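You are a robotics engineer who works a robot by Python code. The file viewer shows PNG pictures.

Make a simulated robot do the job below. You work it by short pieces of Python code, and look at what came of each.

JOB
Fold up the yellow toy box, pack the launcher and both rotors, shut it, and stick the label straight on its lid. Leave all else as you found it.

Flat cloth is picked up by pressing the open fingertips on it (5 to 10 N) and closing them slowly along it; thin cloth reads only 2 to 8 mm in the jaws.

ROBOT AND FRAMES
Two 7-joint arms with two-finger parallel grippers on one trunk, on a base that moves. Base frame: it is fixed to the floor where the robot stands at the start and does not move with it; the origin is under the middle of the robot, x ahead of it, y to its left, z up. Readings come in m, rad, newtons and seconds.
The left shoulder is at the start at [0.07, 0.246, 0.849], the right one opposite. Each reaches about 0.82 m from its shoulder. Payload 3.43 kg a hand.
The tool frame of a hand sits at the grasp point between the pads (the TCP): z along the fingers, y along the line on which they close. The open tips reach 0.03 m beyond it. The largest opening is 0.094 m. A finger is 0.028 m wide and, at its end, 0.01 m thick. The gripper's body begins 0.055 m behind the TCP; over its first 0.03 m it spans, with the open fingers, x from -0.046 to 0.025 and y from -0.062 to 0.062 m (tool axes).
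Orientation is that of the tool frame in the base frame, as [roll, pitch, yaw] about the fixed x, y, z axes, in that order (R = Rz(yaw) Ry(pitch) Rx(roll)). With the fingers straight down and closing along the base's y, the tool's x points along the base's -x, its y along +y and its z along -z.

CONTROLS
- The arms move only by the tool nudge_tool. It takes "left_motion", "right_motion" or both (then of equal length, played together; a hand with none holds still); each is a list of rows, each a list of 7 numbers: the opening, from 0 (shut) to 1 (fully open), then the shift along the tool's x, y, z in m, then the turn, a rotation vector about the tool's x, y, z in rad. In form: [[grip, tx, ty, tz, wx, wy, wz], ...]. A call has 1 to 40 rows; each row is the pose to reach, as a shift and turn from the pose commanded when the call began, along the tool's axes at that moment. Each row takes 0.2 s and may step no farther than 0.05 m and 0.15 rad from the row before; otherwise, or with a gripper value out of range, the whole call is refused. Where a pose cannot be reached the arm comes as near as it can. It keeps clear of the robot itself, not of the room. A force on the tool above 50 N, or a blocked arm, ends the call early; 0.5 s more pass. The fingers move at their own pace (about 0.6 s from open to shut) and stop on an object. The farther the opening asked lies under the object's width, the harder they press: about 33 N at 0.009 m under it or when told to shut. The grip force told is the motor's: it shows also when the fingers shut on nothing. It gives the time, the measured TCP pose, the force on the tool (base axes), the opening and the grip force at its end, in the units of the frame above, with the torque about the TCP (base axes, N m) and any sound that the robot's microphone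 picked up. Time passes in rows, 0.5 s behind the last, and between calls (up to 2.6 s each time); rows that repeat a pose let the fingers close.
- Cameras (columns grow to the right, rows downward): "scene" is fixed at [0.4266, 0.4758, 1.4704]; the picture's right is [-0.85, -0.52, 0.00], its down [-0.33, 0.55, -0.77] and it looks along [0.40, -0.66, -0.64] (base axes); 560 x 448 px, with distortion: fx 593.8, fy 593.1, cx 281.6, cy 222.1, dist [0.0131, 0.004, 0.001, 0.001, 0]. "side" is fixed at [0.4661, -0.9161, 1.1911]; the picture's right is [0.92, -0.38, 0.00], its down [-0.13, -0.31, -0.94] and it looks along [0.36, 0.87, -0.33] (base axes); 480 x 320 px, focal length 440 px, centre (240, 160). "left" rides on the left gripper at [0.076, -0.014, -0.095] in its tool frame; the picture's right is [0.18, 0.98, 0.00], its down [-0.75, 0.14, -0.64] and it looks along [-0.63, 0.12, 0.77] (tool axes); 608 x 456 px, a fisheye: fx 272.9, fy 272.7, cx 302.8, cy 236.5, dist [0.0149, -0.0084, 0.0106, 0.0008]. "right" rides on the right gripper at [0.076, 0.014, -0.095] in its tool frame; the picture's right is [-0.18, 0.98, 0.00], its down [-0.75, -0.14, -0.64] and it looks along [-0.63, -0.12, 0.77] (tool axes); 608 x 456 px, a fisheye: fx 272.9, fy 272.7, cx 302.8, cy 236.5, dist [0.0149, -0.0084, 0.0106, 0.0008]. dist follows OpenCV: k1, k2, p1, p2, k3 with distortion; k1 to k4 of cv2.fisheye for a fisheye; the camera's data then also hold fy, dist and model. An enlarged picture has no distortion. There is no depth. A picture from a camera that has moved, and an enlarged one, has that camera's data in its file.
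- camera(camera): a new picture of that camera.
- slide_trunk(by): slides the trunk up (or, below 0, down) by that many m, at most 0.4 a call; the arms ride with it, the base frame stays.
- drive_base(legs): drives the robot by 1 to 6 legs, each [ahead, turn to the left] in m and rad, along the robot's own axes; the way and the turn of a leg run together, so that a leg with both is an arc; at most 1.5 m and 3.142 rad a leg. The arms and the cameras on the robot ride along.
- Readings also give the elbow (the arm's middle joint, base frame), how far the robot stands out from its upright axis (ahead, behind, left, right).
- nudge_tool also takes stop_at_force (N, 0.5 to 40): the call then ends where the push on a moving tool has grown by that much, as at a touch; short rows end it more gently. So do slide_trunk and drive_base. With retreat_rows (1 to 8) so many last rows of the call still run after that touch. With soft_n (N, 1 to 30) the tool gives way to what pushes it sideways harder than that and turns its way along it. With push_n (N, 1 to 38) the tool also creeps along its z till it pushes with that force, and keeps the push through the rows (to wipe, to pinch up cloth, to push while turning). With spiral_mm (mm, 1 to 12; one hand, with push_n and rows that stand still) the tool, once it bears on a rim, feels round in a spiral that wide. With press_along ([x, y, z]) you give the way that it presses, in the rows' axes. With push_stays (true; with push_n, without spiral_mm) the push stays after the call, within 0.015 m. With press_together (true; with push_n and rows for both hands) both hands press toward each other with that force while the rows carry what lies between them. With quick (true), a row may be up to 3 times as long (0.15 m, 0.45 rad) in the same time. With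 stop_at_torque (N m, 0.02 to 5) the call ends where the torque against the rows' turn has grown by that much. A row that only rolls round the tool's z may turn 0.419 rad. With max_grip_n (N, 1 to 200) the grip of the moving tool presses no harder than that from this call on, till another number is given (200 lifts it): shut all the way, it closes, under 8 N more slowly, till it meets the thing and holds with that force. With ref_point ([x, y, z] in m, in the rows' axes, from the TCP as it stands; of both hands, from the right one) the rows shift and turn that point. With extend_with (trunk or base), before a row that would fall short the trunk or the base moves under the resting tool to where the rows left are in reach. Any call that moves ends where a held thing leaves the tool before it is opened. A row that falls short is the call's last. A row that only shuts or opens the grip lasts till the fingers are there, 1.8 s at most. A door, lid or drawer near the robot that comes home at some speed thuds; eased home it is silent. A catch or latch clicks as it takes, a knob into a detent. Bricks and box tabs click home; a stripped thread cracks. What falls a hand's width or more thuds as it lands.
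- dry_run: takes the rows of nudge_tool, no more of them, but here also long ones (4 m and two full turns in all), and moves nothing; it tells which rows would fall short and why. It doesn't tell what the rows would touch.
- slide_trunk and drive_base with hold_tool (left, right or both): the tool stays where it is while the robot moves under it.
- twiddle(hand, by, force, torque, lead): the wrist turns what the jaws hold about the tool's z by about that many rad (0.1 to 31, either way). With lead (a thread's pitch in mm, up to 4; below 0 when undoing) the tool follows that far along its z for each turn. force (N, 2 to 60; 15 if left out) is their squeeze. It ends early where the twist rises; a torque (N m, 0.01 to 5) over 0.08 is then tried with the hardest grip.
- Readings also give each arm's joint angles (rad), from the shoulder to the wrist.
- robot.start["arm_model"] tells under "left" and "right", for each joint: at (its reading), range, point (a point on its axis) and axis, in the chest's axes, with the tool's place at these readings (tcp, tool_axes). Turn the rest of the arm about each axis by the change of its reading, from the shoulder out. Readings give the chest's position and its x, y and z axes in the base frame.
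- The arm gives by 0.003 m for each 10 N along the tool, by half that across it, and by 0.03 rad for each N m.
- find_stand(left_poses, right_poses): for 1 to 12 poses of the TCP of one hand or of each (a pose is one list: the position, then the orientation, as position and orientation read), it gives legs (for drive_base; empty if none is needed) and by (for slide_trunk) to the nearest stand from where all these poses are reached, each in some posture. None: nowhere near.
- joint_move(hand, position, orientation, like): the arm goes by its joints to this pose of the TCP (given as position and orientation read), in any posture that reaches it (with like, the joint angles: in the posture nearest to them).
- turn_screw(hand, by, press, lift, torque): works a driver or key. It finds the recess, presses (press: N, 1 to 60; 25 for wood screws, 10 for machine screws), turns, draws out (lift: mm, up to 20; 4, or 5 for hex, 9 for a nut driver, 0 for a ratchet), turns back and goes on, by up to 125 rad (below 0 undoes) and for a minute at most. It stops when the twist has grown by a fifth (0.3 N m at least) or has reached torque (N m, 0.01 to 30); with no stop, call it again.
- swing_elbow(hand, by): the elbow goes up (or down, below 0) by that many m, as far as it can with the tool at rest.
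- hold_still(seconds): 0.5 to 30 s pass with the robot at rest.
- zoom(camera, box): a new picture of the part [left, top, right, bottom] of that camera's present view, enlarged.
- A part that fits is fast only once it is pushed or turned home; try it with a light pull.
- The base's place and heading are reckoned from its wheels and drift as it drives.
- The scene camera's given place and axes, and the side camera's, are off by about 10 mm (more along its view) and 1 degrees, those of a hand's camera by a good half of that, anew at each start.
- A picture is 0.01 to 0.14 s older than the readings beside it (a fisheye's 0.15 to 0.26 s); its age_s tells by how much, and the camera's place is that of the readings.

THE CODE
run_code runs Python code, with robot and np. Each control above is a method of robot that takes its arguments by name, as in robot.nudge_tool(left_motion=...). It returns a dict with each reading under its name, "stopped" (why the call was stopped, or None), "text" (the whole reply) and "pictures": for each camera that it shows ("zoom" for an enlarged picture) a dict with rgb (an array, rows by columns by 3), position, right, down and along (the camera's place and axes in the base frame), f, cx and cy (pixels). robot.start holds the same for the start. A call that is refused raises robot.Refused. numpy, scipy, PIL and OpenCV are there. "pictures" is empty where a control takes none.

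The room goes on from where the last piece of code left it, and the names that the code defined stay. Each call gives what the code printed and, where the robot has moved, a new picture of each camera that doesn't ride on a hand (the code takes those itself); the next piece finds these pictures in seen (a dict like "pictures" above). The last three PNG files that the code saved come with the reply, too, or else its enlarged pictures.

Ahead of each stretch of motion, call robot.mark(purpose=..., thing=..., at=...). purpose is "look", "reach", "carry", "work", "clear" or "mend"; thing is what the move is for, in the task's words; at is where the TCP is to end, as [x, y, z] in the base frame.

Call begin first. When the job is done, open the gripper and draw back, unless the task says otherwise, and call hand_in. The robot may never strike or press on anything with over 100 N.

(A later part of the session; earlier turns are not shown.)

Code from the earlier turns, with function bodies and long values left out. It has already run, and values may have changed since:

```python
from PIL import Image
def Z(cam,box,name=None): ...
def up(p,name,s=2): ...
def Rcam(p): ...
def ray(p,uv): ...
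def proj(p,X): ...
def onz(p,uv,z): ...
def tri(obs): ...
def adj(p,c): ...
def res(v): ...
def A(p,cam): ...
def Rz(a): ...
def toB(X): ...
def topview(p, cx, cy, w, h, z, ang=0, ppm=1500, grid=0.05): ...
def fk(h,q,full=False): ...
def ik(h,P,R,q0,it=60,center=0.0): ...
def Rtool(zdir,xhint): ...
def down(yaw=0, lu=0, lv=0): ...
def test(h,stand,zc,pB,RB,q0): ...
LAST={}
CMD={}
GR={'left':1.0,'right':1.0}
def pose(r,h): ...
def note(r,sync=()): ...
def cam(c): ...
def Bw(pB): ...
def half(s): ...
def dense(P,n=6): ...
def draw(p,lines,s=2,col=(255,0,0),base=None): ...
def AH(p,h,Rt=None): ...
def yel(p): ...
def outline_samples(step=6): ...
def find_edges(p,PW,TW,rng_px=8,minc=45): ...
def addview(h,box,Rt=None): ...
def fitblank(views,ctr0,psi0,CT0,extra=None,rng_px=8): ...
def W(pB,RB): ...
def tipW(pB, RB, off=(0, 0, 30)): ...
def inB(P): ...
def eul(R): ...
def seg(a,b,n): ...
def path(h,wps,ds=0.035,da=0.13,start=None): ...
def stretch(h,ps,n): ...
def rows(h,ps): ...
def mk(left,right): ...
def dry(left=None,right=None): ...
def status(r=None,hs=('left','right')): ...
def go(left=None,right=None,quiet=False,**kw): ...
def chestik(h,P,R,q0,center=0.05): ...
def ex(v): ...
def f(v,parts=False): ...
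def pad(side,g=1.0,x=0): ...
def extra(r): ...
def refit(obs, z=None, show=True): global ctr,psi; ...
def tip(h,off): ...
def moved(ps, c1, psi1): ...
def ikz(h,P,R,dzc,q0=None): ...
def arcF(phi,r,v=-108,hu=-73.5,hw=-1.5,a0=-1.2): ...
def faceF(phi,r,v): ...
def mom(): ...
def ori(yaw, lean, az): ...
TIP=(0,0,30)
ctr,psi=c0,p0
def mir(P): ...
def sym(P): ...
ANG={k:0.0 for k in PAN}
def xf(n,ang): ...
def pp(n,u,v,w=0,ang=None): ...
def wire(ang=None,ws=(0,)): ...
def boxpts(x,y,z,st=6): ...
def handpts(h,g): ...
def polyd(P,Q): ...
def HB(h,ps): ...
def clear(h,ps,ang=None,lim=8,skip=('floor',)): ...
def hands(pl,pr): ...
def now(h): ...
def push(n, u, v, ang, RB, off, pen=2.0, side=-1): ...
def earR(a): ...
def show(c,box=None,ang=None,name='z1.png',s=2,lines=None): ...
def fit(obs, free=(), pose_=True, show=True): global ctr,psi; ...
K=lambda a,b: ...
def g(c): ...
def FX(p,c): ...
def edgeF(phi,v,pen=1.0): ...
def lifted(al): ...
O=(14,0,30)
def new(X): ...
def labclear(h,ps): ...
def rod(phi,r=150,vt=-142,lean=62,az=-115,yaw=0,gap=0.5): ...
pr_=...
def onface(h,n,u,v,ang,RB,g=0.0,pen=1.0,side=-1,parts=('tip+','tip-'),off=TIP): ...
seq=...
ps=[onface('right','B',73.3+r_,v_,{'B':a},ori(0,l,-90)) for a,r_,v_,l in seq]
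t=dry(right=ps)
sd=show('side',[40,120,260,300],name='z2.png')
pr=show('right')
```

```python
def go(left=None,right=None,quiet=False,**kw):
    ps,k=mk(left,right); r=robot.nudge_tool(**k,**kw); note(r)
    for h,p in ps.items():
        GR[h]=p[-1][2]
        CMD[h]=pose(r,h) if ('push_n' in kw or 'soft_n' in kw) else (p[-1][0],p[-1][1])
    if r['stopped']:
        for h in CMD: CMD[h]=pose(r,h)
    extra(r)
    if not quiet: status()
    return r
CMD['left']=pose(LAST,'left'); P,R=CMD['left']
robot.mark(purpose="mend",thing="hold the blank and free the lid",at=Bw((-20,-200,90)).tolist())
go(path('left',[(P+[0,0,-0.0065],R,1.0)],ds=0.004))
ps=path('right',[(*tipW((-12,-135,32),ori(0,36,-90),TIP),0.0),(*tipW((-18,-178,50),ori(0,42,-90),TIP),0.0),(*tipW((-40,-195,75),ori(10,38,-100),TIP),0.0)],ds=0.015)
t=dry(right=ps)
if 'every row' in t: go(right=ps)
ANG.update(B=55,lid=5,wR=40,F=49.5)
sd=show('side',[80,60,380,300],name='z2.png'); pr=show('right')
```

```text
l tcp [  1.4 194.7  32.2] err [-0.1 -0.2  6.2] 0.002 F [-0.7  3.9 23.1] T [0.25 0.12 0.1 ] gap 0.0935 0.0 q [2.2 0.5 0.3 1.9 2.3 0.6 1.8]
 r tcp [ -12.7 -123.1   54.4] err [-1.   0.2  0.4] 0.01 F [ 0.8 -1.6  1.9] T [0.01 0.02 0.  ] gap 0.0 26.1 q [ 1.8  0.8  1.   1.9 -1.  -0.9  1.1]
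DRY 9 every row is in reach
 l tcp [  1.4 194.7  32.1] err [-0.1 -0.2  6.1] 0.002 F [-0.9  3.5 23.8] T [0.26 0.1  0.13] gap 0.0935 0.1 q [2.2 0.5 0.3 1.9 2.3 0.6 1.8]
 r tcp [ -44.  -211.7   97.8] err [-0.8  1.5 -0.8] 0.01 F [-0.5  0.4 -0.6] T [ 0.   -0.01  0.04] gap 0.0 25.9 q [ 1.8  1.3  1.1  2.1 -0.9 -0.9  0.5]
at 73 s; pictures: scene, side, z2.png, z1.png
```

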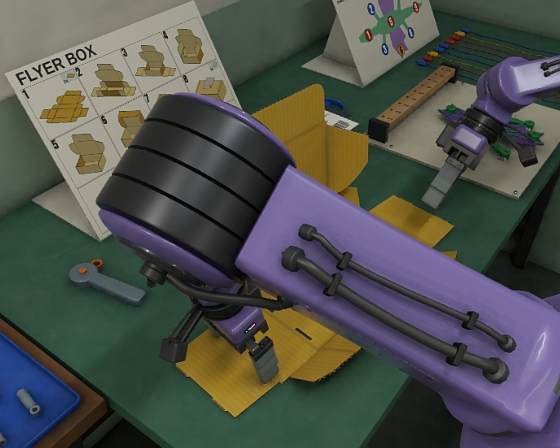

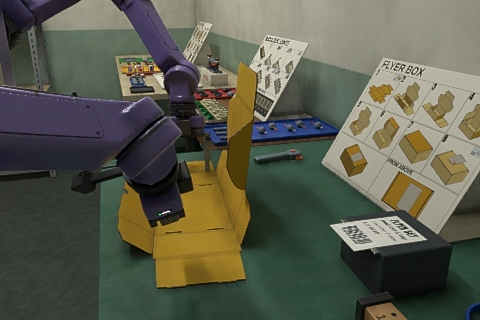

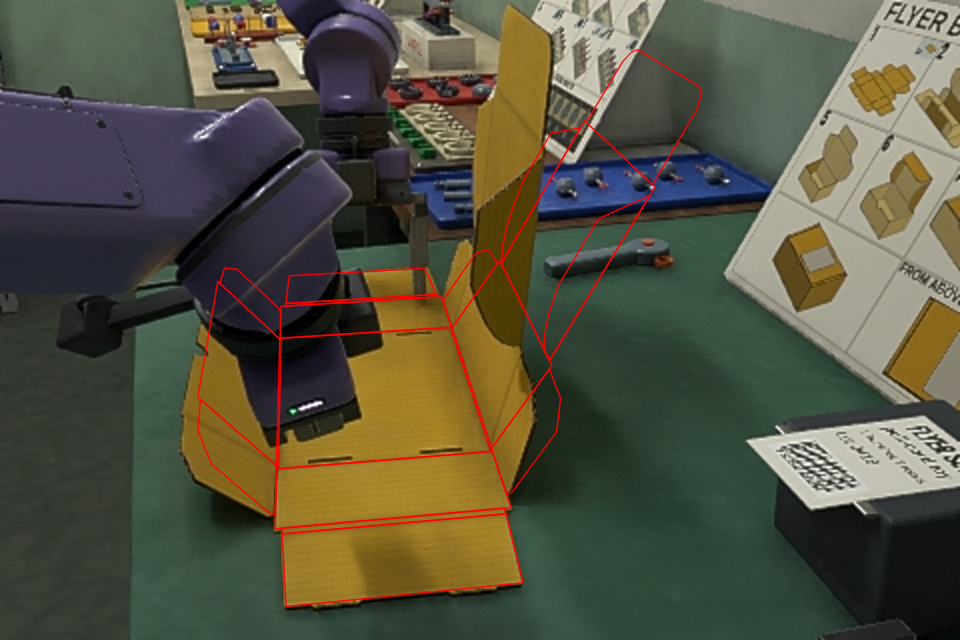

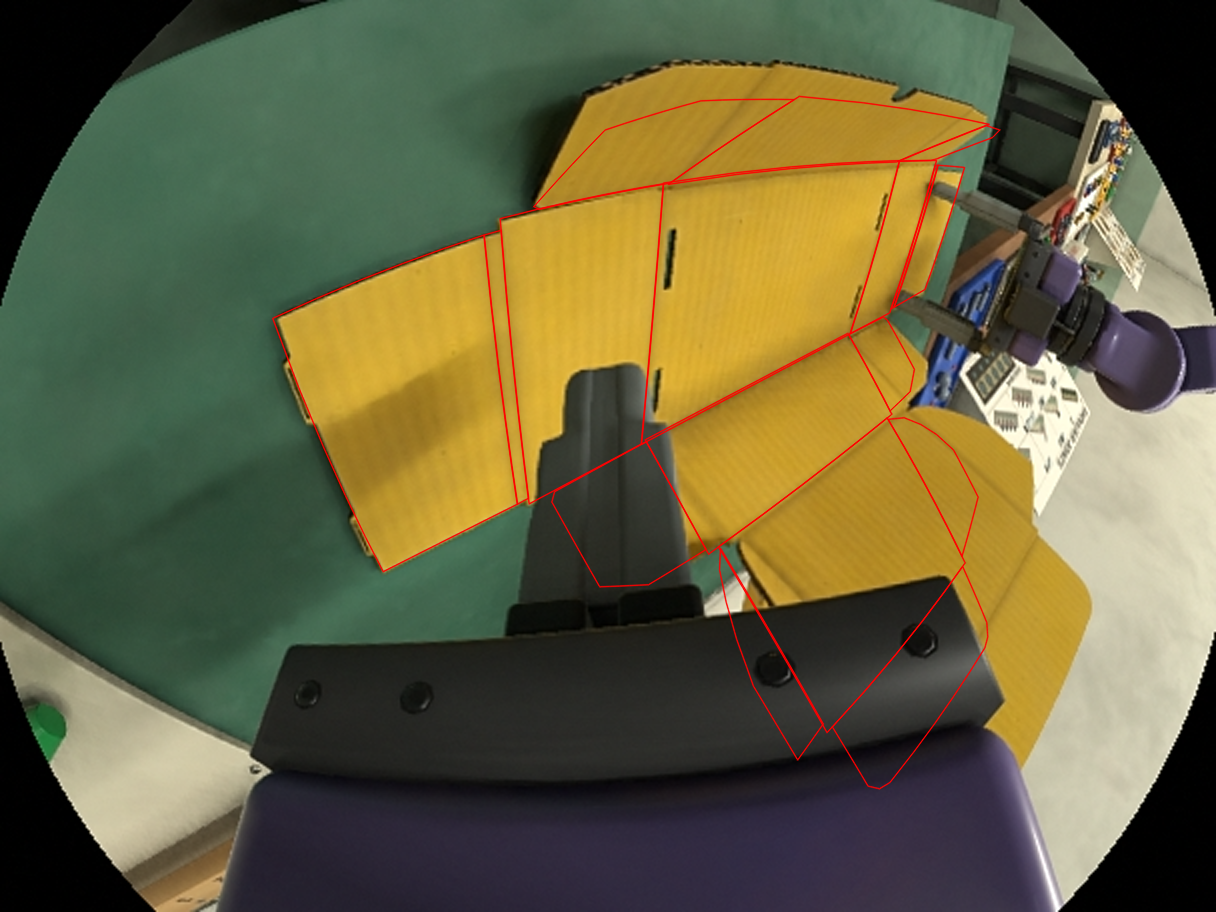

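```python
ANG.update(B=69,lid=18,wR=45,F=34)
fit([(pr,'iR',K(-65.3,-263.2),(276,319)),(pr,'iR',K(65.3,-263.2),(384,571)),(pr,'oR',K(-72.2,-185),(501,219)),(pr,'floor',K(-37.4,-103.3),(671,258)),(pr,'floor',K(37.4,103.3),(856,300)),(pr,'eFR',K(-127.7,-173),(587,97)),(pr,'F',K(-145.3,-107.3),(774,64)),
 (pr,'lid',K(283.5,99.7),(1034,522)),(pr,'wL',K(255,164),(1031,462)),(pr,'eBL',K(127.7,173),(925,371)),(sd,'lid',K(147.5,-100),(520,346)),(sd,'lid',K(283.5,-99.7),(546,140)),(sd,'wR',K(255,-164),(475,211)),(sd,'eBR',K(127.7,-173),(533,421))],['F','B','lid','wR'])
def touch(h,n,u,v,ang,RB,g=0.0,pen=1.0,side=-1,parts=('tip+','tip-'),soft=1.5):
    # put the fingertips' nearest point on the panel's face at (u,v)
    a={**ANG,**ang}; nrm=xf(n,a)[0]@[0,0,side]; p=pp(n,u,v,-3 if side<0 else 0,a)
    hp=handpts(h,g); X=np.vstack([hp[k] for k in parts]); X=X[X[:,2]>29]@RB.T; d=X@nrm
    w=np.exp(-(d-d.min())/soft); c=w@X/w.sum(); c=c-nrm*(c@nrm-d.min())
    return (*W(p-nrm*pen-c,RB),g)
seq=[(a,np.interp(a,[70,110,160],[58,45,22]),np.interp(a,[70,110,160],[-52,-62,-70])) for a in(69,77,86,95,104,113,122,131,139,146,152,157,161)]
ps=[touch('right','B',73.3+64,-78,{'B':a},ori(np.interp(a,[70,160],[20,10]),l,az)) for a,l,az in seq]
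for (a,*_),p in zip(seq,ps): print(a,inB(p[0]+p[1]@TIP/1000).round(0),clear('right',p,{'B':a},lim=10),labclear('right',p),ikz('right',p[0],p[1],0)[0][3:])
```

```text
shift [2.7 0.6 0. ] turn -0.46 {'F': 35.9, 'B': 73.7, 'lid': 10.5, 'wR': 47.5} res(mm) [ 0.6 -0.2 -0.1  0.8  0.2  1.9  0.2  1.2  0.3  1.2  1.6  0.4  0.9 -2.1  2.6  3.2  1.2  1.6  0.5 -5.2  1.   1.5 -1.7  8.6  0.4 -1.3  0.   1.7]
69 [110. -76.  48.] {'tip+:B': 0.0, 'fin+:B': 5.6, 'tip-:B': 2.5, 'fin-:B': 6.4, 'tip+:lid': 2.5, 'fin+:lid': 3.0, 'tip-:lid': 8.6, 'fin-:lid': 6.5, 'fin+:wR': 8.1, 'fin-:wR': 8.1} 31.0 [ 0.55  0.75 -1.96  0.32]
77 [102. -76.  53.] {'tip+:B': 0.0, 'fin+:B': 6.5, 'tip-:B': 1.6, 'fin-:B': 6.6, 'tip+:lid': 2.9, 'fin+:lid': 4.7, 'tip-:lid': 8.5, 'fin-:lid': 6.6, 'fin+:wR': 8.5, 'fin-:wR': 8.5} 45.0 [ 0.52  0.73 -1.96  0.34]
86 [ 92. -75.  56.] {'tip+:B': 0.0, 'fin+:B': 6.8, 'tip-:B': 0.5, 'fin-:B': 6.8, 'tip+:lid': 2.3, 'fin+:lid': 6.6, 'tip-:lid': 7.6, 'fin-:lid': 6.8, 'fin-:eBR': 9.4, 'fin+:wR': 9.1, 'fin-:wR': 9.1} 61.0 [ 0.43  0.25 -2.03  0.49]
95 [ 82. -74.  59.] {'tip+:B': 0.0, 'fin+:B': 7.5, 'tip-:B': 0.0, 'fin-:B': 7.1, 'tip+:lid': 1.8, 'fin+:lid': 7.3, 'tip-:lid': 6.6, 'fin-:lid': 7.2, 'fin-:eBR': 8.8, 'fin-:wR': 9.1} 75.0 [ 0.77  0.09 -1.76  0.44]
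104 [ 71. -73.  60.] {'tip+:B': 0.0, 'fin+:B': 9.4, 'tip-:B': 0.0, 'fin-:B': 7.5, 'tip+:lid': 1.9, 'fin+:lid': 8.9, 'tip-:lid': 6.0, 'fin-:lid': 8.0, 'fin-:eBR': 9.6, 'fin-:wR': 9.7} 87.0 [ 0.97 -0.04 -1.59  0.44]
113 [ 62. -71.  58.] {'tip+:B': 0.4, 'tip-:B': 0.0, 'fin-:B': 8.6, 'tip+:lid': 2.2, 'tip-:lid': 6.1, 'fin-:lid': 9.4} 99.0 [ 1.12 -0.15 -1.47  0.47]
122 [ 53. -71.  55.] {'tip+:B': 1.0, 'tip-:B': 0.0, 'fin-:B': 10.0, 'tip+:lid': 3.3, 'tip-:lid': 6.4} 113.0 [ 1.24 -0.27 -1.37  0.52]
131 [ 45. -70.  50.] {'tip+:B': 1.6, 'tip-:B': 0.0, 'tip+:lid': 4.4, 'tip-:lid': 6.7} 126.0 [ 1.34 -0.39 -1.29  0.59]
139 [ 38. -70.  44.] {'tip+:B': 1.9, 'tip-:B': 0.0, 'tip+:lid': 5.2, 'tip-:lid': 7.0} 137.0 [ 1.42 -0.49 -1.23  0.66]
146 [ 33. -70.  38.] {'tip+:B': 2.0, 'tip-:B': 0.0, 'tip+:lid': 5.7, 'tip-:lid': 6.9} 146.0 [ 1.47 -0.58 -1.19  0.73]
152 [ 28. -70.  33.] {'tip+:B': 2.0, 'tip-:B': 0.0, 'tip+:lid': 5.8, 'tip-:lid': 6.7} 153.0 [ 1.51 -0.65 -1.16  0.79]
157 [ 25. -70.  28.] {'tip+:B': 2.0, 'tip-:B': 0.0, 'tip+:lid': 5.6, 'tip-:lid': 6.2} 159.0 [ 1.54 -0.71 -1.15  0.85]
161 [ 22. -70.  24.] {'tip+:B': 2.0, 'tip-:B': 0.0, 'tip+:lid': 5.2, 'tip-:lid': 5.4} 162.0 [ 1.55 -0.74 -1.13  0.88]
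at 73 s; pictures: none, as the robot has not moved
```

```python
def bpush(a,pen=1.0):
    return touch('right','B',73.3+64,np.interp(a,[72,110],[-88,-80]),{'B':a},ori(np.interp(a,[72,160],[25,10]),np.interp(a,[72,110,160],[54,44,22]),np.interp(a,[72,110,160],[-62,-68,-70])),pen=pen)
As=(74,82,91,100,109,118,127,135,142,148,153,157,161)
ps=[bpush(a) for a in As]
p0=bpush(73,-14); RB0=Rz(psi).T@p0[1]
app=path('right',[(*tipW((50,-205,78),ori(18,45,-80),TIP),0.0),(*tipW((128,-168,66),RB0,TIP),0.0),p0],ds=0.04)
for p in app+ps[:4]: print(inB(p[0]+p[1]@TIP/1000).round(0),clear('right',p,lim=7) if any(p is x for x in app) else '',labclear('right',p),ikz('right',p[0],p[1],0)[0][3:])
print(clear('right',ps[0],{'B':74},lim=12),clear('left',now('left'),{'B':160,'lid':10},lim=15,skip=('floor','iL','bL','oL')),clear('left',now('left'),{'B':125,'lid':10},lim=15,skip=('floor','iL','bL','oL')))
t=dry(right=app+ps)
```

```text
[ -11. -199.   76.] {} 180.0 [ 1.88 -0.64 -1.05  0.37]
[  20. -202.   77.] {} 144.0 [ 1.66 -0.43 -1.18  0.25]
[  50. -205.   78.] {} 107.0 [ 1.41 -0.23 -1.35  0.17]
[  76. -192.   74.] {} 70.0 [ 1.14 -0.06 -1.54  0.16]
[ 102. -180.   70.] {} 35.0 [ 0.77  0.14 -1.82  0.19]
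[ 128. -168.   66.] {} 3.0 [ 0.53  0.77 -1.97  0.09]
[ 126. -141.   60.] {} 14.0 [ 0.52  0.73 -1.94  0.1 ]
[ 124. -113.   54.] {} 20.0 [ 0.49  0.66 -1.91  0.13]
[122. -86.  48.] {} 34.0 [ 0.48  0.59 -1.87  0.15]
[107. -86.  53.]  44.0 [ 0.44  0.21 -1.94  0.28]
[ 98. -84.  56.]  56.0 [ 0.71  0.09 -1.75  0.26]
[ 88. -82.  58.]  70.0 [ 0.9  -0.01 -1.6   0.27]
[ 77. -79.  60.]  83.0 [ 1.06 -0.11 -1.48  0.31]
{'tip+:B': 0.0, 'fin+:B': 3.4, 'tip-:B': 3.4, 'fin-:B': 5.1, 'tip+:lid': 2.0, 'fin+:lid': 0.3, 'tip-:lid': 9.1, 'fin-:lid': 10.1, 'tip+:eBR': 7.8, 'fin+:eBR': 5.3, 'tip-:eBR': 7.8, 'fin-:eBR': 5.3, 'tip+:wR': 4.1, 'fin+:wR': 1.0, 'tip-:wR': 9.9, 'fin-:wR': 10.0} {'tip+:eBL': 0.0, 'fin-:wL': 14.2, 'tip-:table': 2.5} {'tip+:eBL': 0.0, 'fin+:eBL': 0.0, 'block:wL': 0.8, 'tip-:table': 2.5}
DRY 22 right hand would fall short: row 6, 7, 8, 9 (row 6: the arm is stretched; short by 0.015 m and 0.035 rad; another posture of the arm reaches the last pose; with extend_with the robot looks for a place from which the rows are in reach)
at 73 s; pictures: scene, side
```

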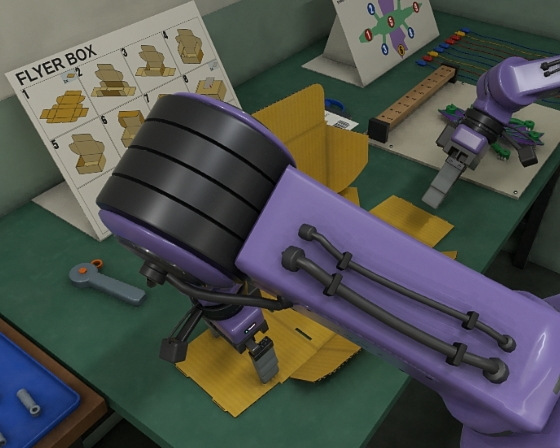

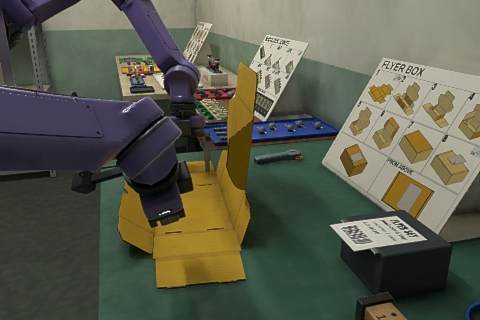

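```python
def bpush(a,pen=1.0):
    return touch('right','B',73.3+np.interp(a,[72,110],[50,63]),np.interp(a,[72,110],[-85,-80]),{'B':a},ori(np.interp(a,[72,160],[18,10]),np.interp(a,[72,110,160],[54,44,22]),np.interp(a,[72,110,160],[-74,-72,-70])),pen=pen)
ps=[bpush(a) for a in As]
p0=bpush(73,-11); RB0=Rz(psi).T@p0[1]; t0=inB(p0[0]+p0[1]@TIP/1000); print(t0)
app=path('right',[(*tipW((62,-200,90),ori(15,46,-88),TIP),0.0),(*tipW((108,-175,90),ori(17,52,-84),TIP),0.0),(*tipW((121,-135,72),ori(18,54,-78),TIP),0.0),p0],ds=0.04)
for p in app: print(inB(p[0]+p[1]@TIP/1000).round(0),clear('right',p,lim=7),labclear('right',p),ikz('right',p[0],p[1],0)[0][3:])
for a,p in list(zip(As,ps))[:4]: print(a,clear('right',p,{'B':a},lim=4))
RH=down(-90,0,15)
pl_=path('left',[(*tipW((0,203,7),RH,O),1.0),(*tipW((0,222,5),RH,O),1.0)],ds=0.012); pl_+=path('left',[tipW((0,222,-9),RH,O)],ds=0.004,start=pl_[-1])
for b in(110,125,140,160): print(clear('left',pl_[-1],{'B':b,'lid':10},lim=20,skip=('floor','iL','bL','oL')))
t=dry(pl_,app)
```

```text
[115.7478 -85.1372  36.7876]
[  -7. -197.   80.] {} 181.0 [ 1.89 -0.66 -1.01  0.38]
[  28. -199.   85.] {} 144.0 [ 1.7  -0.47 -1.1   0.25]
[  62. -200.   90.] {} 108.0 [ 1.47 -0.29 -1.23  0.17]
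[  85. -187.   90.] {} 81.0 [ 1.31 -0.16 -1.31  0.12]
[ 108. -175.   90.] {} 56.0 [ 1.12 -0.05 -1.41  0.09]
[ 114. -155.   81.] {} 42.0 [ 1.01  0.   -1.48  0.11]
[ 121. -135.   72.] {} 31.0 [ 0.87  0.06 -1.56  0.13]
[ 118. -110.   54.] {} 28.0 [ 0.82  0.05 -1.55  0.14]
[116. -85.  37.] {} 39.0 [ 0.74  0.04 -1.56  0.16]
74 {'tip+:B': 0.0, 'fin+:B': 0.0, 'tip-:B': 3.1, 'fin-:B': 1.4, 'fin+:lid': 1.2, 'fin+:eBR': 0.0, 'fin-:eBR': 1.7, 'fin+:wR': 2.2}
82 {'tip+:B': 0.0, 'fin+:B': 0.0, 'tip-:B': 1.9, 'fin-:B': 2.0, 'fin+:lid': 0.0, 'fin+:eBR': 2.8, 'fin-:eBR': 2.8, 'fin+:wR': 0.5}
91 {'tip+:B': 0.0, 'fin+:B': 1.7, 'tip-:B': 0.7, 'fin-:B': 2.9, 'tip+:lid': 3.6, 'fin+:lid': 1.3}
100 {'tip+:B': 0.0, 'fin+:B': 4.0, 'tip-:B': 0.0, 'fin-:B': 4.0, 'tip+:lid': 3.0}
{'tip+:table': -6.0}
{'tip+:table': -6.0}
{'tip+:table': -6.0}
{'tip+:table': -6.0}
DRY 9 every row is in reach
at 73 s; pictures: scene, side
```

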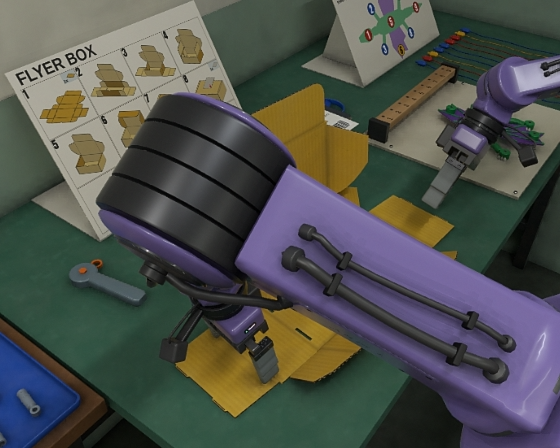

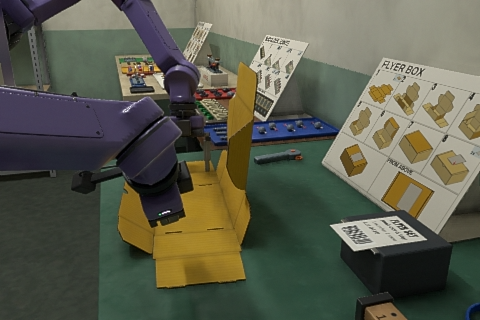

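```python
robot.mark(purpose="reach",thing="back wall, from behind",at=app[-1][0].tolist())
go(pl_,app)
robot.mark(purpose="work",thing="over-fold the back wall",at=ps[-1][0].tolist())
t=dry(right=ps)
if 'every row' in t: go(right=ps[:8])
ANG['B']=135
sd=show('side',[60,100,300,300],name='z2.png'); pr=show('right')
```

```text
l tcp [  2.2 213.9  32.1] err [ 2.2 -2.4  8.5] 0.004 F [-1.4 -1.7 27.6] T [0.14 0.3  0.  ] gap 0.0938 0.0 q [2.2 0.6 0.3 1.8 2.3 0.6 1.8]
 r tcp [ 123.3 -108.3   55.2] err [0.8 0.  0.7] 0.007 F [0.2 1.2 0.8] T [-0.05 -0.02  0.  ] gap 0.0 25.9 q [ 1.4  0.4  1.3  0.7 -0.  -1.6  0.2]
DRY 13 every row is in reach
 l tcp [  2.2 213.9  32.1] err [ 2.2 -2.4  8.5] 0.004 F [-1.8 -1.4 27. ] T [0.14 0.31 0.  ] gap 0.0938 0.1 q [2.2 0.6 0.3 1.8 2.3 0.6 1.8]
 r tcp [ 48.3 -88.9  73.3] err [ 0.9 -1.3  1.2] 0.009 F [ 1.9 -0.8  1.3] T [-0.02 -0.06 -0.04] gap 0.0 25.1 q [ 1.7  0.6  1.1  1.4 -0.4 -1.1  0.6]
at 79 s; pictures: scene, side, z2.png, z1.png
```

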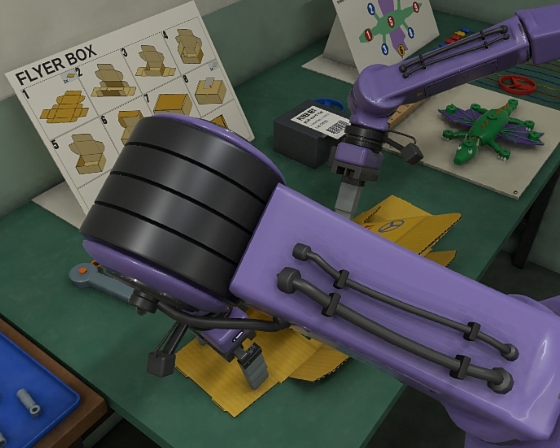

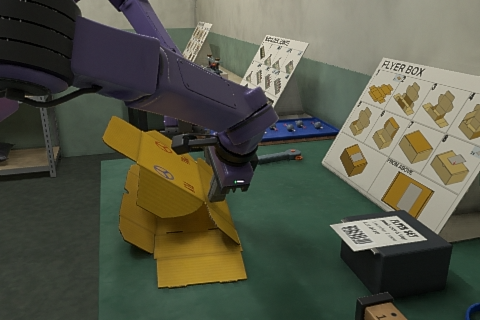

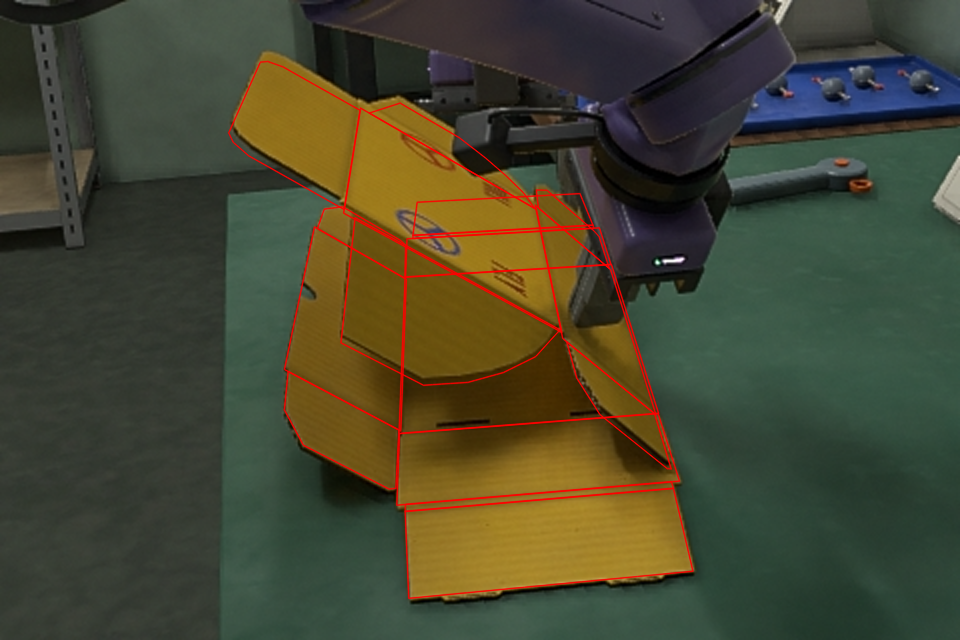

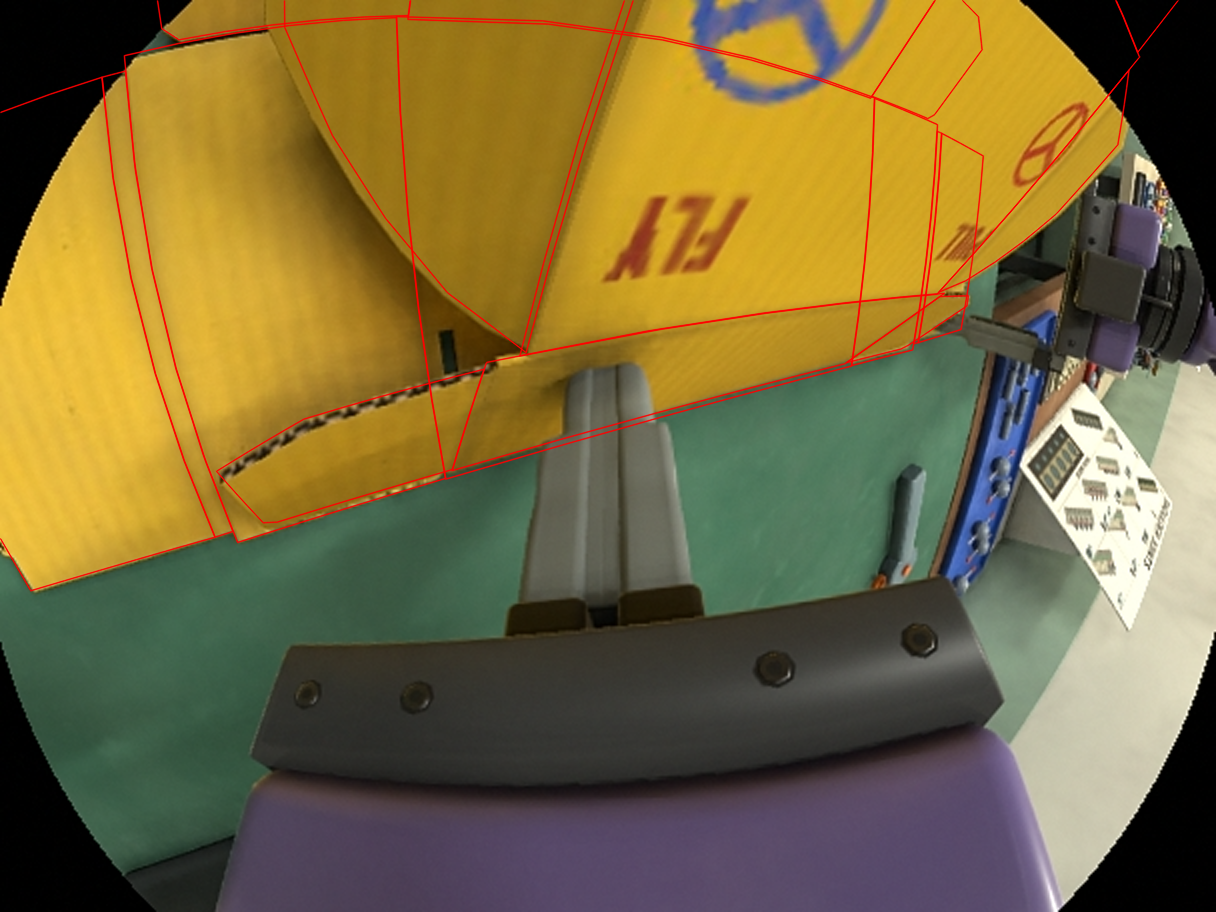

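```python
go(right=ps[8:11])
if np.linalg.norm(LAST['right_wrist_force'])<10: go(right=[bpush(a) for a in(157,161,164,166)])
ANG['B']=164; ANG['lid']=0
sd=show('side',[60,130,280,300],name='z2.png'); pr=show('right')
```

```text
l tcp [  2.  213.9  32.1] err [ 2.  -2.3  8.5] 0.011 F [-1.  -1.1 28.8] T [ 0.18  0.31 -0.27] gap 0.0938 0.0 q [2.2 0.6 0.3 1.9 2.3 0.6 1.8]
 r tcp [ 37.7 -85.6  67.5] err [ 4.8 -1.6  9.1] 0.021 F [10.7 -1.3 16.7] T [ 0.08 -0.02 -0.03] gap 0.0 26.0 q [ 1.8  0.5  1.   1.5 -0.6 -1.1  0.7]
at 80 s; pictures: scene, side, z2.png, z1.png
```

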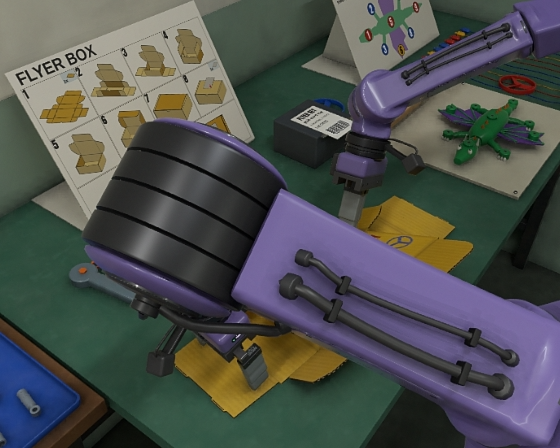

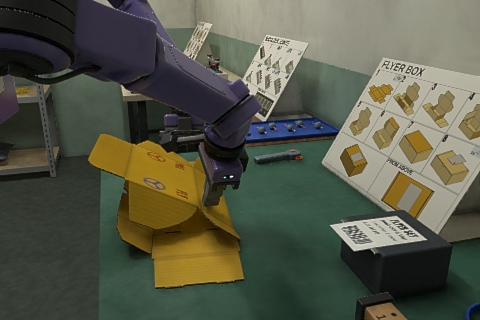

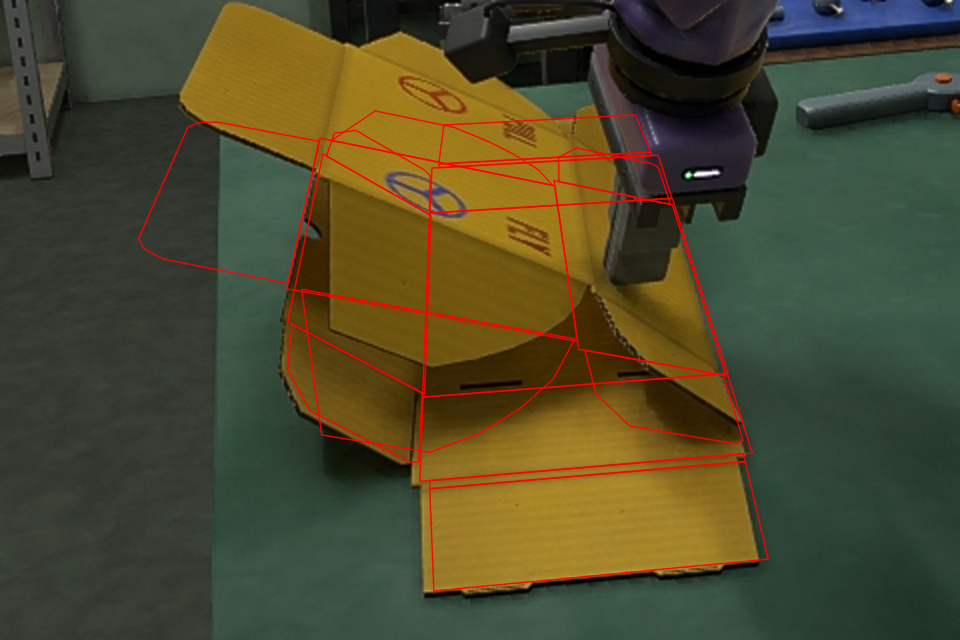

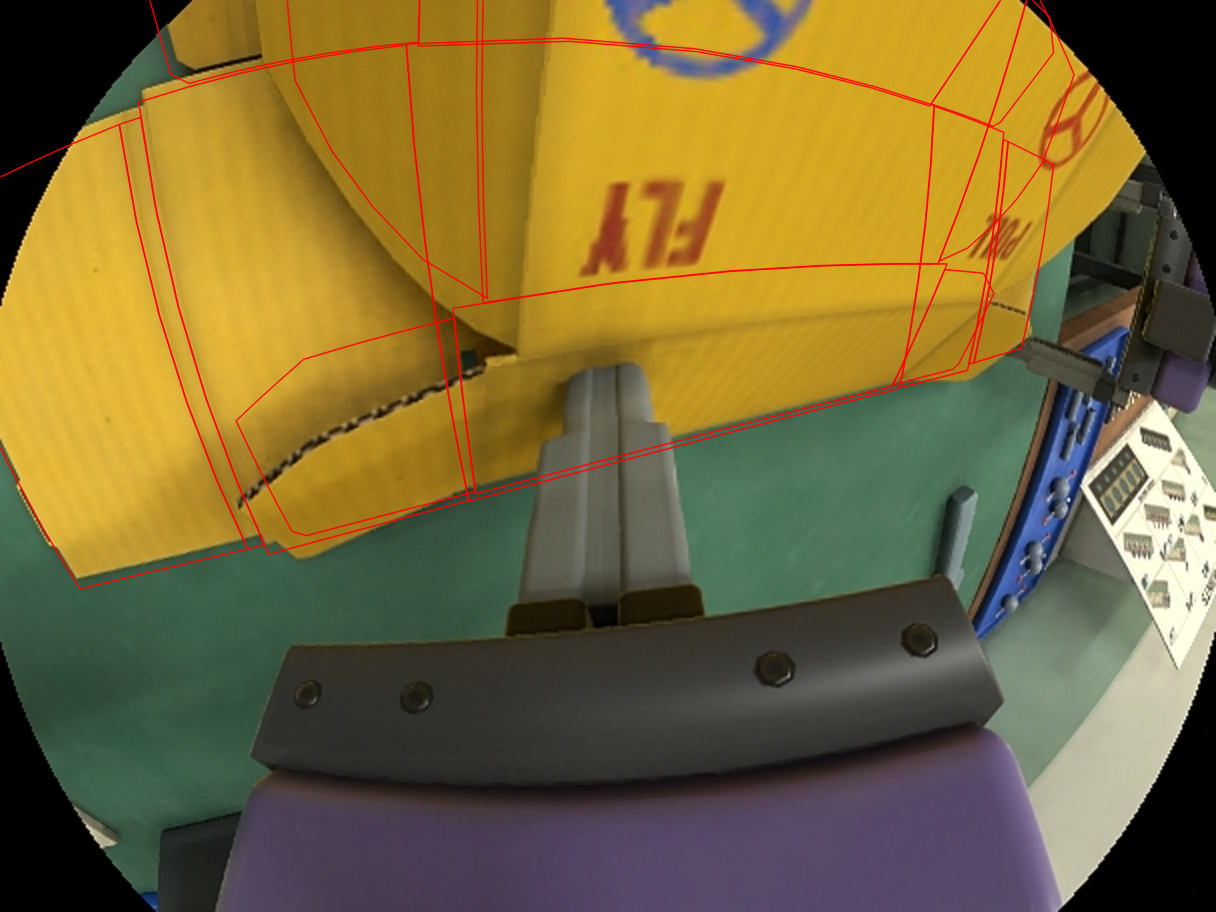

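```python
ANG.update(B=138,lid=15)
fit([(sd,'iR',K(-65.3,-263.2),(425,593)),(sd,'iR',K(65.3,-263.2),(759,561)),(sd,'oR',K(-72.2,-185),(412,485)),(sd,'floor',K(-37.4,-103.3),(491,385)),(sd,'lid',K(147.5,-100)+(-3,),(591,286)),(sd,'wR',K(255,-164)+(-3,),(330,327)),(sd,'lid',K(283.5,99.7)+(-3,),(347,43)),(sd,'lid',K(283.5,-99.7)+(-3,),(315,165)),(pr,'iR',K(65.3,-263.2),(78,578)),(pr,'oR',K(-72.2,-185),(143,90)),(pr,'lid',K(147.5,-100)+(-3,),(518,355))],['B','lid','wR'])
ANG.update(B=75)
def epush(e,pen=1.0):
    return touch('right','eBR',73.3+22,-108.7-44,{'eBR':e},ori(np.interp(e,[0,135],[15,5]),np.interp(e,[0,60,135],[52,46,36]),np.interp(e,[0,60,135],[-74,-85,-115])),pen=pen)
rel=[bpush(a,p_) for a,p_ in((138,0),(128,0),(116,0),(104,0),(92,0),(82,-2),(74,-8))]
e0=epush(0,-12)
for e in(-1,0,20,45,70,90,110,130):
    p=e0 if e<0 else epush(e); print(e,inB(p[0]+p[1]@TIP/1000).round(0),clear('right',p,{'eBR':max(e,0)},lim=8),labclear('right',p),ikz('right',p[0],p[1],0)[0][3:])
```

```text
shift [-5.8  1.4  0. ] turn 0.47 {'B': 142.9, 'lid': 7.5, 'wR': 47.1} res(mm) [-0.3 -1.4 -0.4 -2.1 -1.1 -1.4 -2.1 -1.  -0.4  0.9 -0.1 -0.2 -0.1 -1.   4.4  3.3  0.4  0.7 -2.4 -1.  -0.4  0.4]
-1 [ 108. -153.   10.] {'tip-:table': 5.2} 20.0 [ 0.76  0.04 -1.61  0.14]
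0 [  95. -153.   14.] {'tip+:eBR': 0.0, 'fin+:eBR': 0.0, 'tip-:eBR': 2.5, 'fin-:eBR': 0.8} 32.0 [ 0.89  0.01 -1.54  0.14]
20 [  80. -153.   17.] {'tip+:eBR': 0.0, 'fin+:eBR': 0.0, 'tip-:eBR': 4.4, 'fin-:eBR': 7.5} 55.0 [ 1.12 -0.11 -1.36  0.13]
45 [  64. -145.   21.] {'tip+:eBR': 0.0, 'fin+:eBR': 4.0, 'tip-:eBR': 6.1} 83.0 [ 1.34 -0.25 -1.16  0.16]
70 [  50. -131.   25.] {'tip+:eBR': 0.0, 'fin+:eBR': 7.8, 'tip-:eBR': 6.7, 'body:wR': 7.5} 113.0 [ 1.54 -0.43 -0.94  0.22]
90 [  34. -118.   25.] {'tip+:eBR': 0.0, 'tip-:eBR': 6.4} 142.0 [ 1.73 -0.66 -0.73  0.33]
110 [  29. -103.   23.] {'tip+:eBR': 0.0, 'tip-:eBR': 5.3} 161.0 [ 1.83 -0.89 -0.54  0.52]
130 [ 34. -89.  21.] {'tip+:eBR': 0.0, 'tip-:eBR': 3.5, 'block:wR': 2.7} 170.0 [ 1.87 -1.11 -0.39  0.78]
at 80 s; pictures: none, as the robot has not moved
```

```python
def epush(e,pen=1.0):
    return touch('right','eBR',73.3+29,-108.7-44,{'eBR':e},ori(np.interp(e,[0,135],[15,5]),np.interp(e,[0,60,135],[52,48,42]),np.interp(e,[0,60,135],[-74,-85,-120])),pen=pen)
rel=[bpush(a,p_) for a,p_ in((138,0),(127,0),(114,0),(101,0),(89,0),(79,-3))]
e0=epush(0,-10)
ps=rel+path('right',[e0],ds=0.025,start=rel[-1])
print([ (clear('right',p,lim=5),labclear('right',p)) for p in ps[6:]])
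robot.mark(purpose="reach",thing="right back ear",at=ps[-1][0].tolist())
t=dry(right=ps)
if 'every row' in t: go(right=ps)
sd=show('side',[60,60,360,300],name='z2.png'); pr=show('right')
```

```text
[({'tip+:B': 2.8, 'tip+:eBR': 3.1, 'fin+:eBR': 0.0, 'fin-:eBR': 5.0}, 36.0), ({'fin+:eBR': 2.9}, 29.0), ({}, 24.0)]
DRY 9 every row is in reach
 l tcp [  9.5 212.6  32.1] err [ 1.9 -2.2  8.5] 0.013 F [-1.6 -1.3 27.4] T [ 0.11  0.28 -0.29] gap 0.0938 0.0 q [2.2 0.6 0.3 1.9 2.3 0.6 1.8]
 r tcp [ 113.6 -177.2   36.8] err [-0.4 -1.2  0.8] 0.009 F [0.2 0.7 0. ] T [0.01 0.02 0.  ] gap 0.0 25.8 q [ 1.4  0.5  1.3  0.8  0.  -1.6  0.2]
at 83 s; pictures: scene, side, z2.png, z1.png
```

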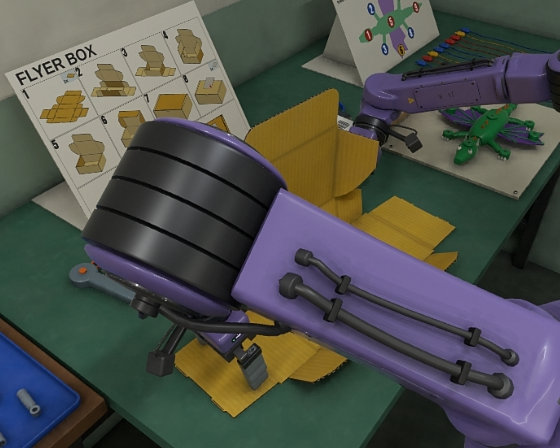

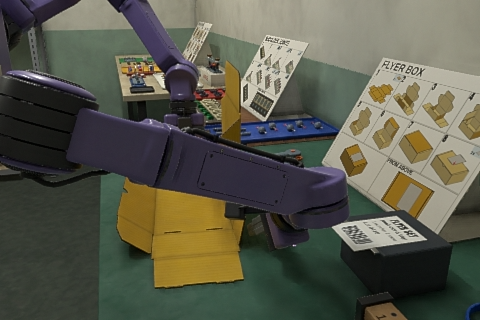

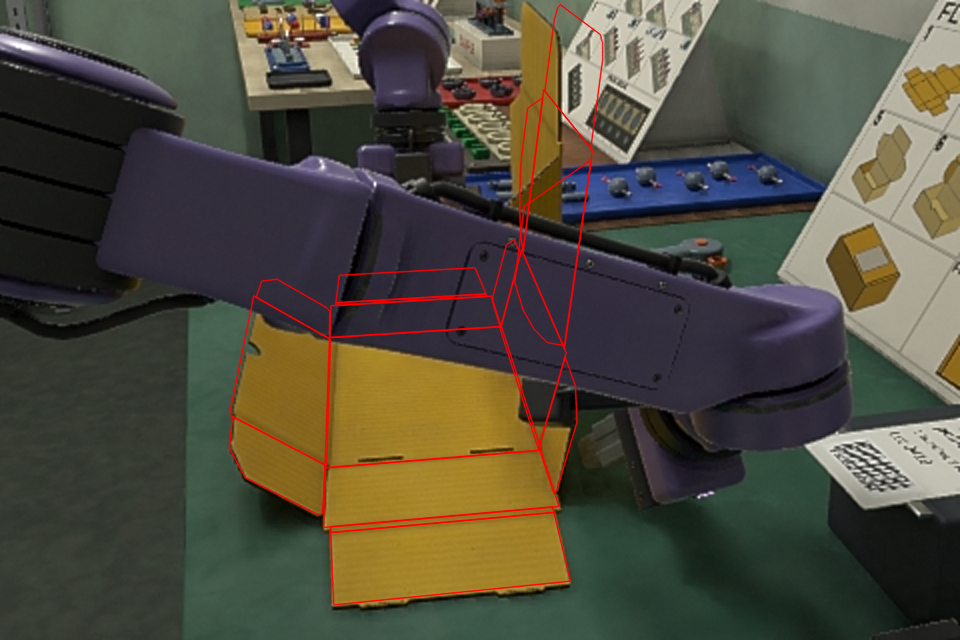

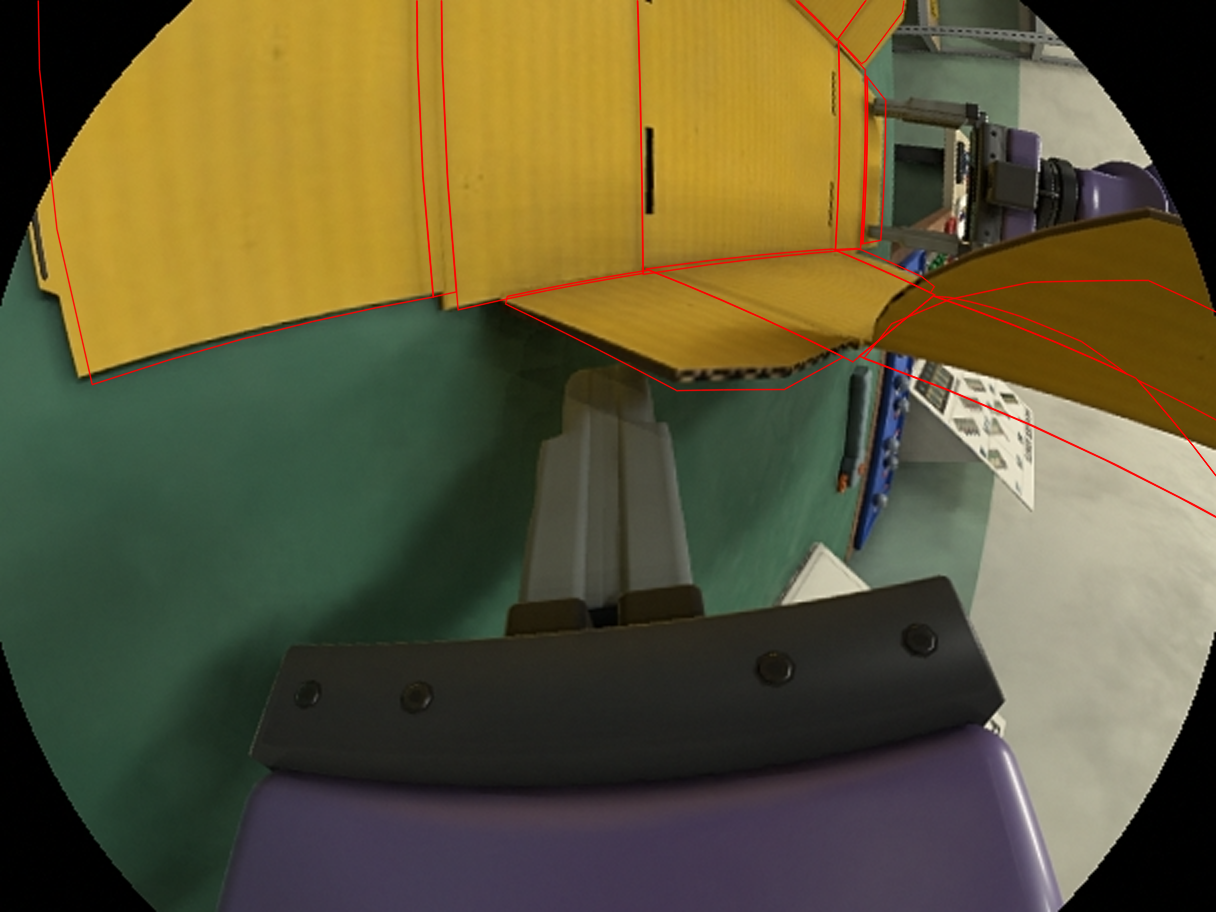

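```python
fit([(pr,'iR',K(65.3,-263.2),(80,375)),(pr,'oR',K(72.2,-185),(444,307)),(pr,'floor',K(37.4,-103.3),(650,170)),(pr,'floor',K(37.4,103.3),(832,203)),(pr,'eBR',K(127.7,-173),(678,371)),(pr,'eBR',K(141,-149),(785,368)),(pr,'wR',K(255,-164),(1200,225))][:6]+[(sd,'iR',K(-65.3,-263.2),(331,604)),(sd,'iR',K(65.3,-263.2),(569,580)),(sd,'lid',K(283.5,-99.7),(559,141))],['B','lid'])
Es=(0,12,26,40,55,70,85,100,112,122,130)
ps=[epush(e) for e in Es]
print([clear('right',p,{'eBR':e},lim=4) for e,p in zip(Es,ps)][3:])
robot.mark(purpose="work",thing="fold in the right back ear",at=ps[-1][0].tolist())
t=dry(right=ps)
if 'every row' in t: go(right=ps)
ANG['eBR']=128
sd=show('side',[100,100,320,300],name='z2.png'); pr=show('right')
```

```text
shift [ 1.8 -0.9  0. ] turn -0.82 {'B': 79.4, 'lid': 10.1} res(mm) [-0.1  0.9  2.2  0.7  1.5 -0.2  1.1  0.3 -1.  -0.8  1.5  0.3 -0.5  0.8 -1.2  2.6  0.2  6.2]
[{'tip+:eBR': 0.0}, {'tip+:eBR': 0.0}, {'tip+:eBR': 0.0}, {'tip+:eBR': 0.0, 'body:wR': 0.0}, {'tip+:eBR': 0.0}, {'tip+:eBR': 0.0}, {'tip+:eBR': 0.0, 'block:wR': 0.8}, {'tip+:eBR': 0.0, 'tip-:eBR': 3.2, 'block:wR': 0.2}]
DRY 11 every row is in reach
 l tcp [  4.6 213.4  32.1] err [ 2.  -2.3  8.5] 0.013 F [-0.4 -0.1 26.3] T [ 0.17  0.26 -0.26] gap 0.0938 0.1 q [2.2 0.6 0.3 1.8 2.3 0.6 1.8]
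 r tcp [  23.7 -106.7   47.6] err [-0.9 -0.9  0.9] 0.01 F [-1.  -0.7  1.2] T [0.11 0.03 0.03] gap 0.0 26.0 q [ 2.   0.7  0.6  1.9 -1.3 -0.1  0.8]
at 86 s; pictures: scene, side, z2.png, z1.png
```

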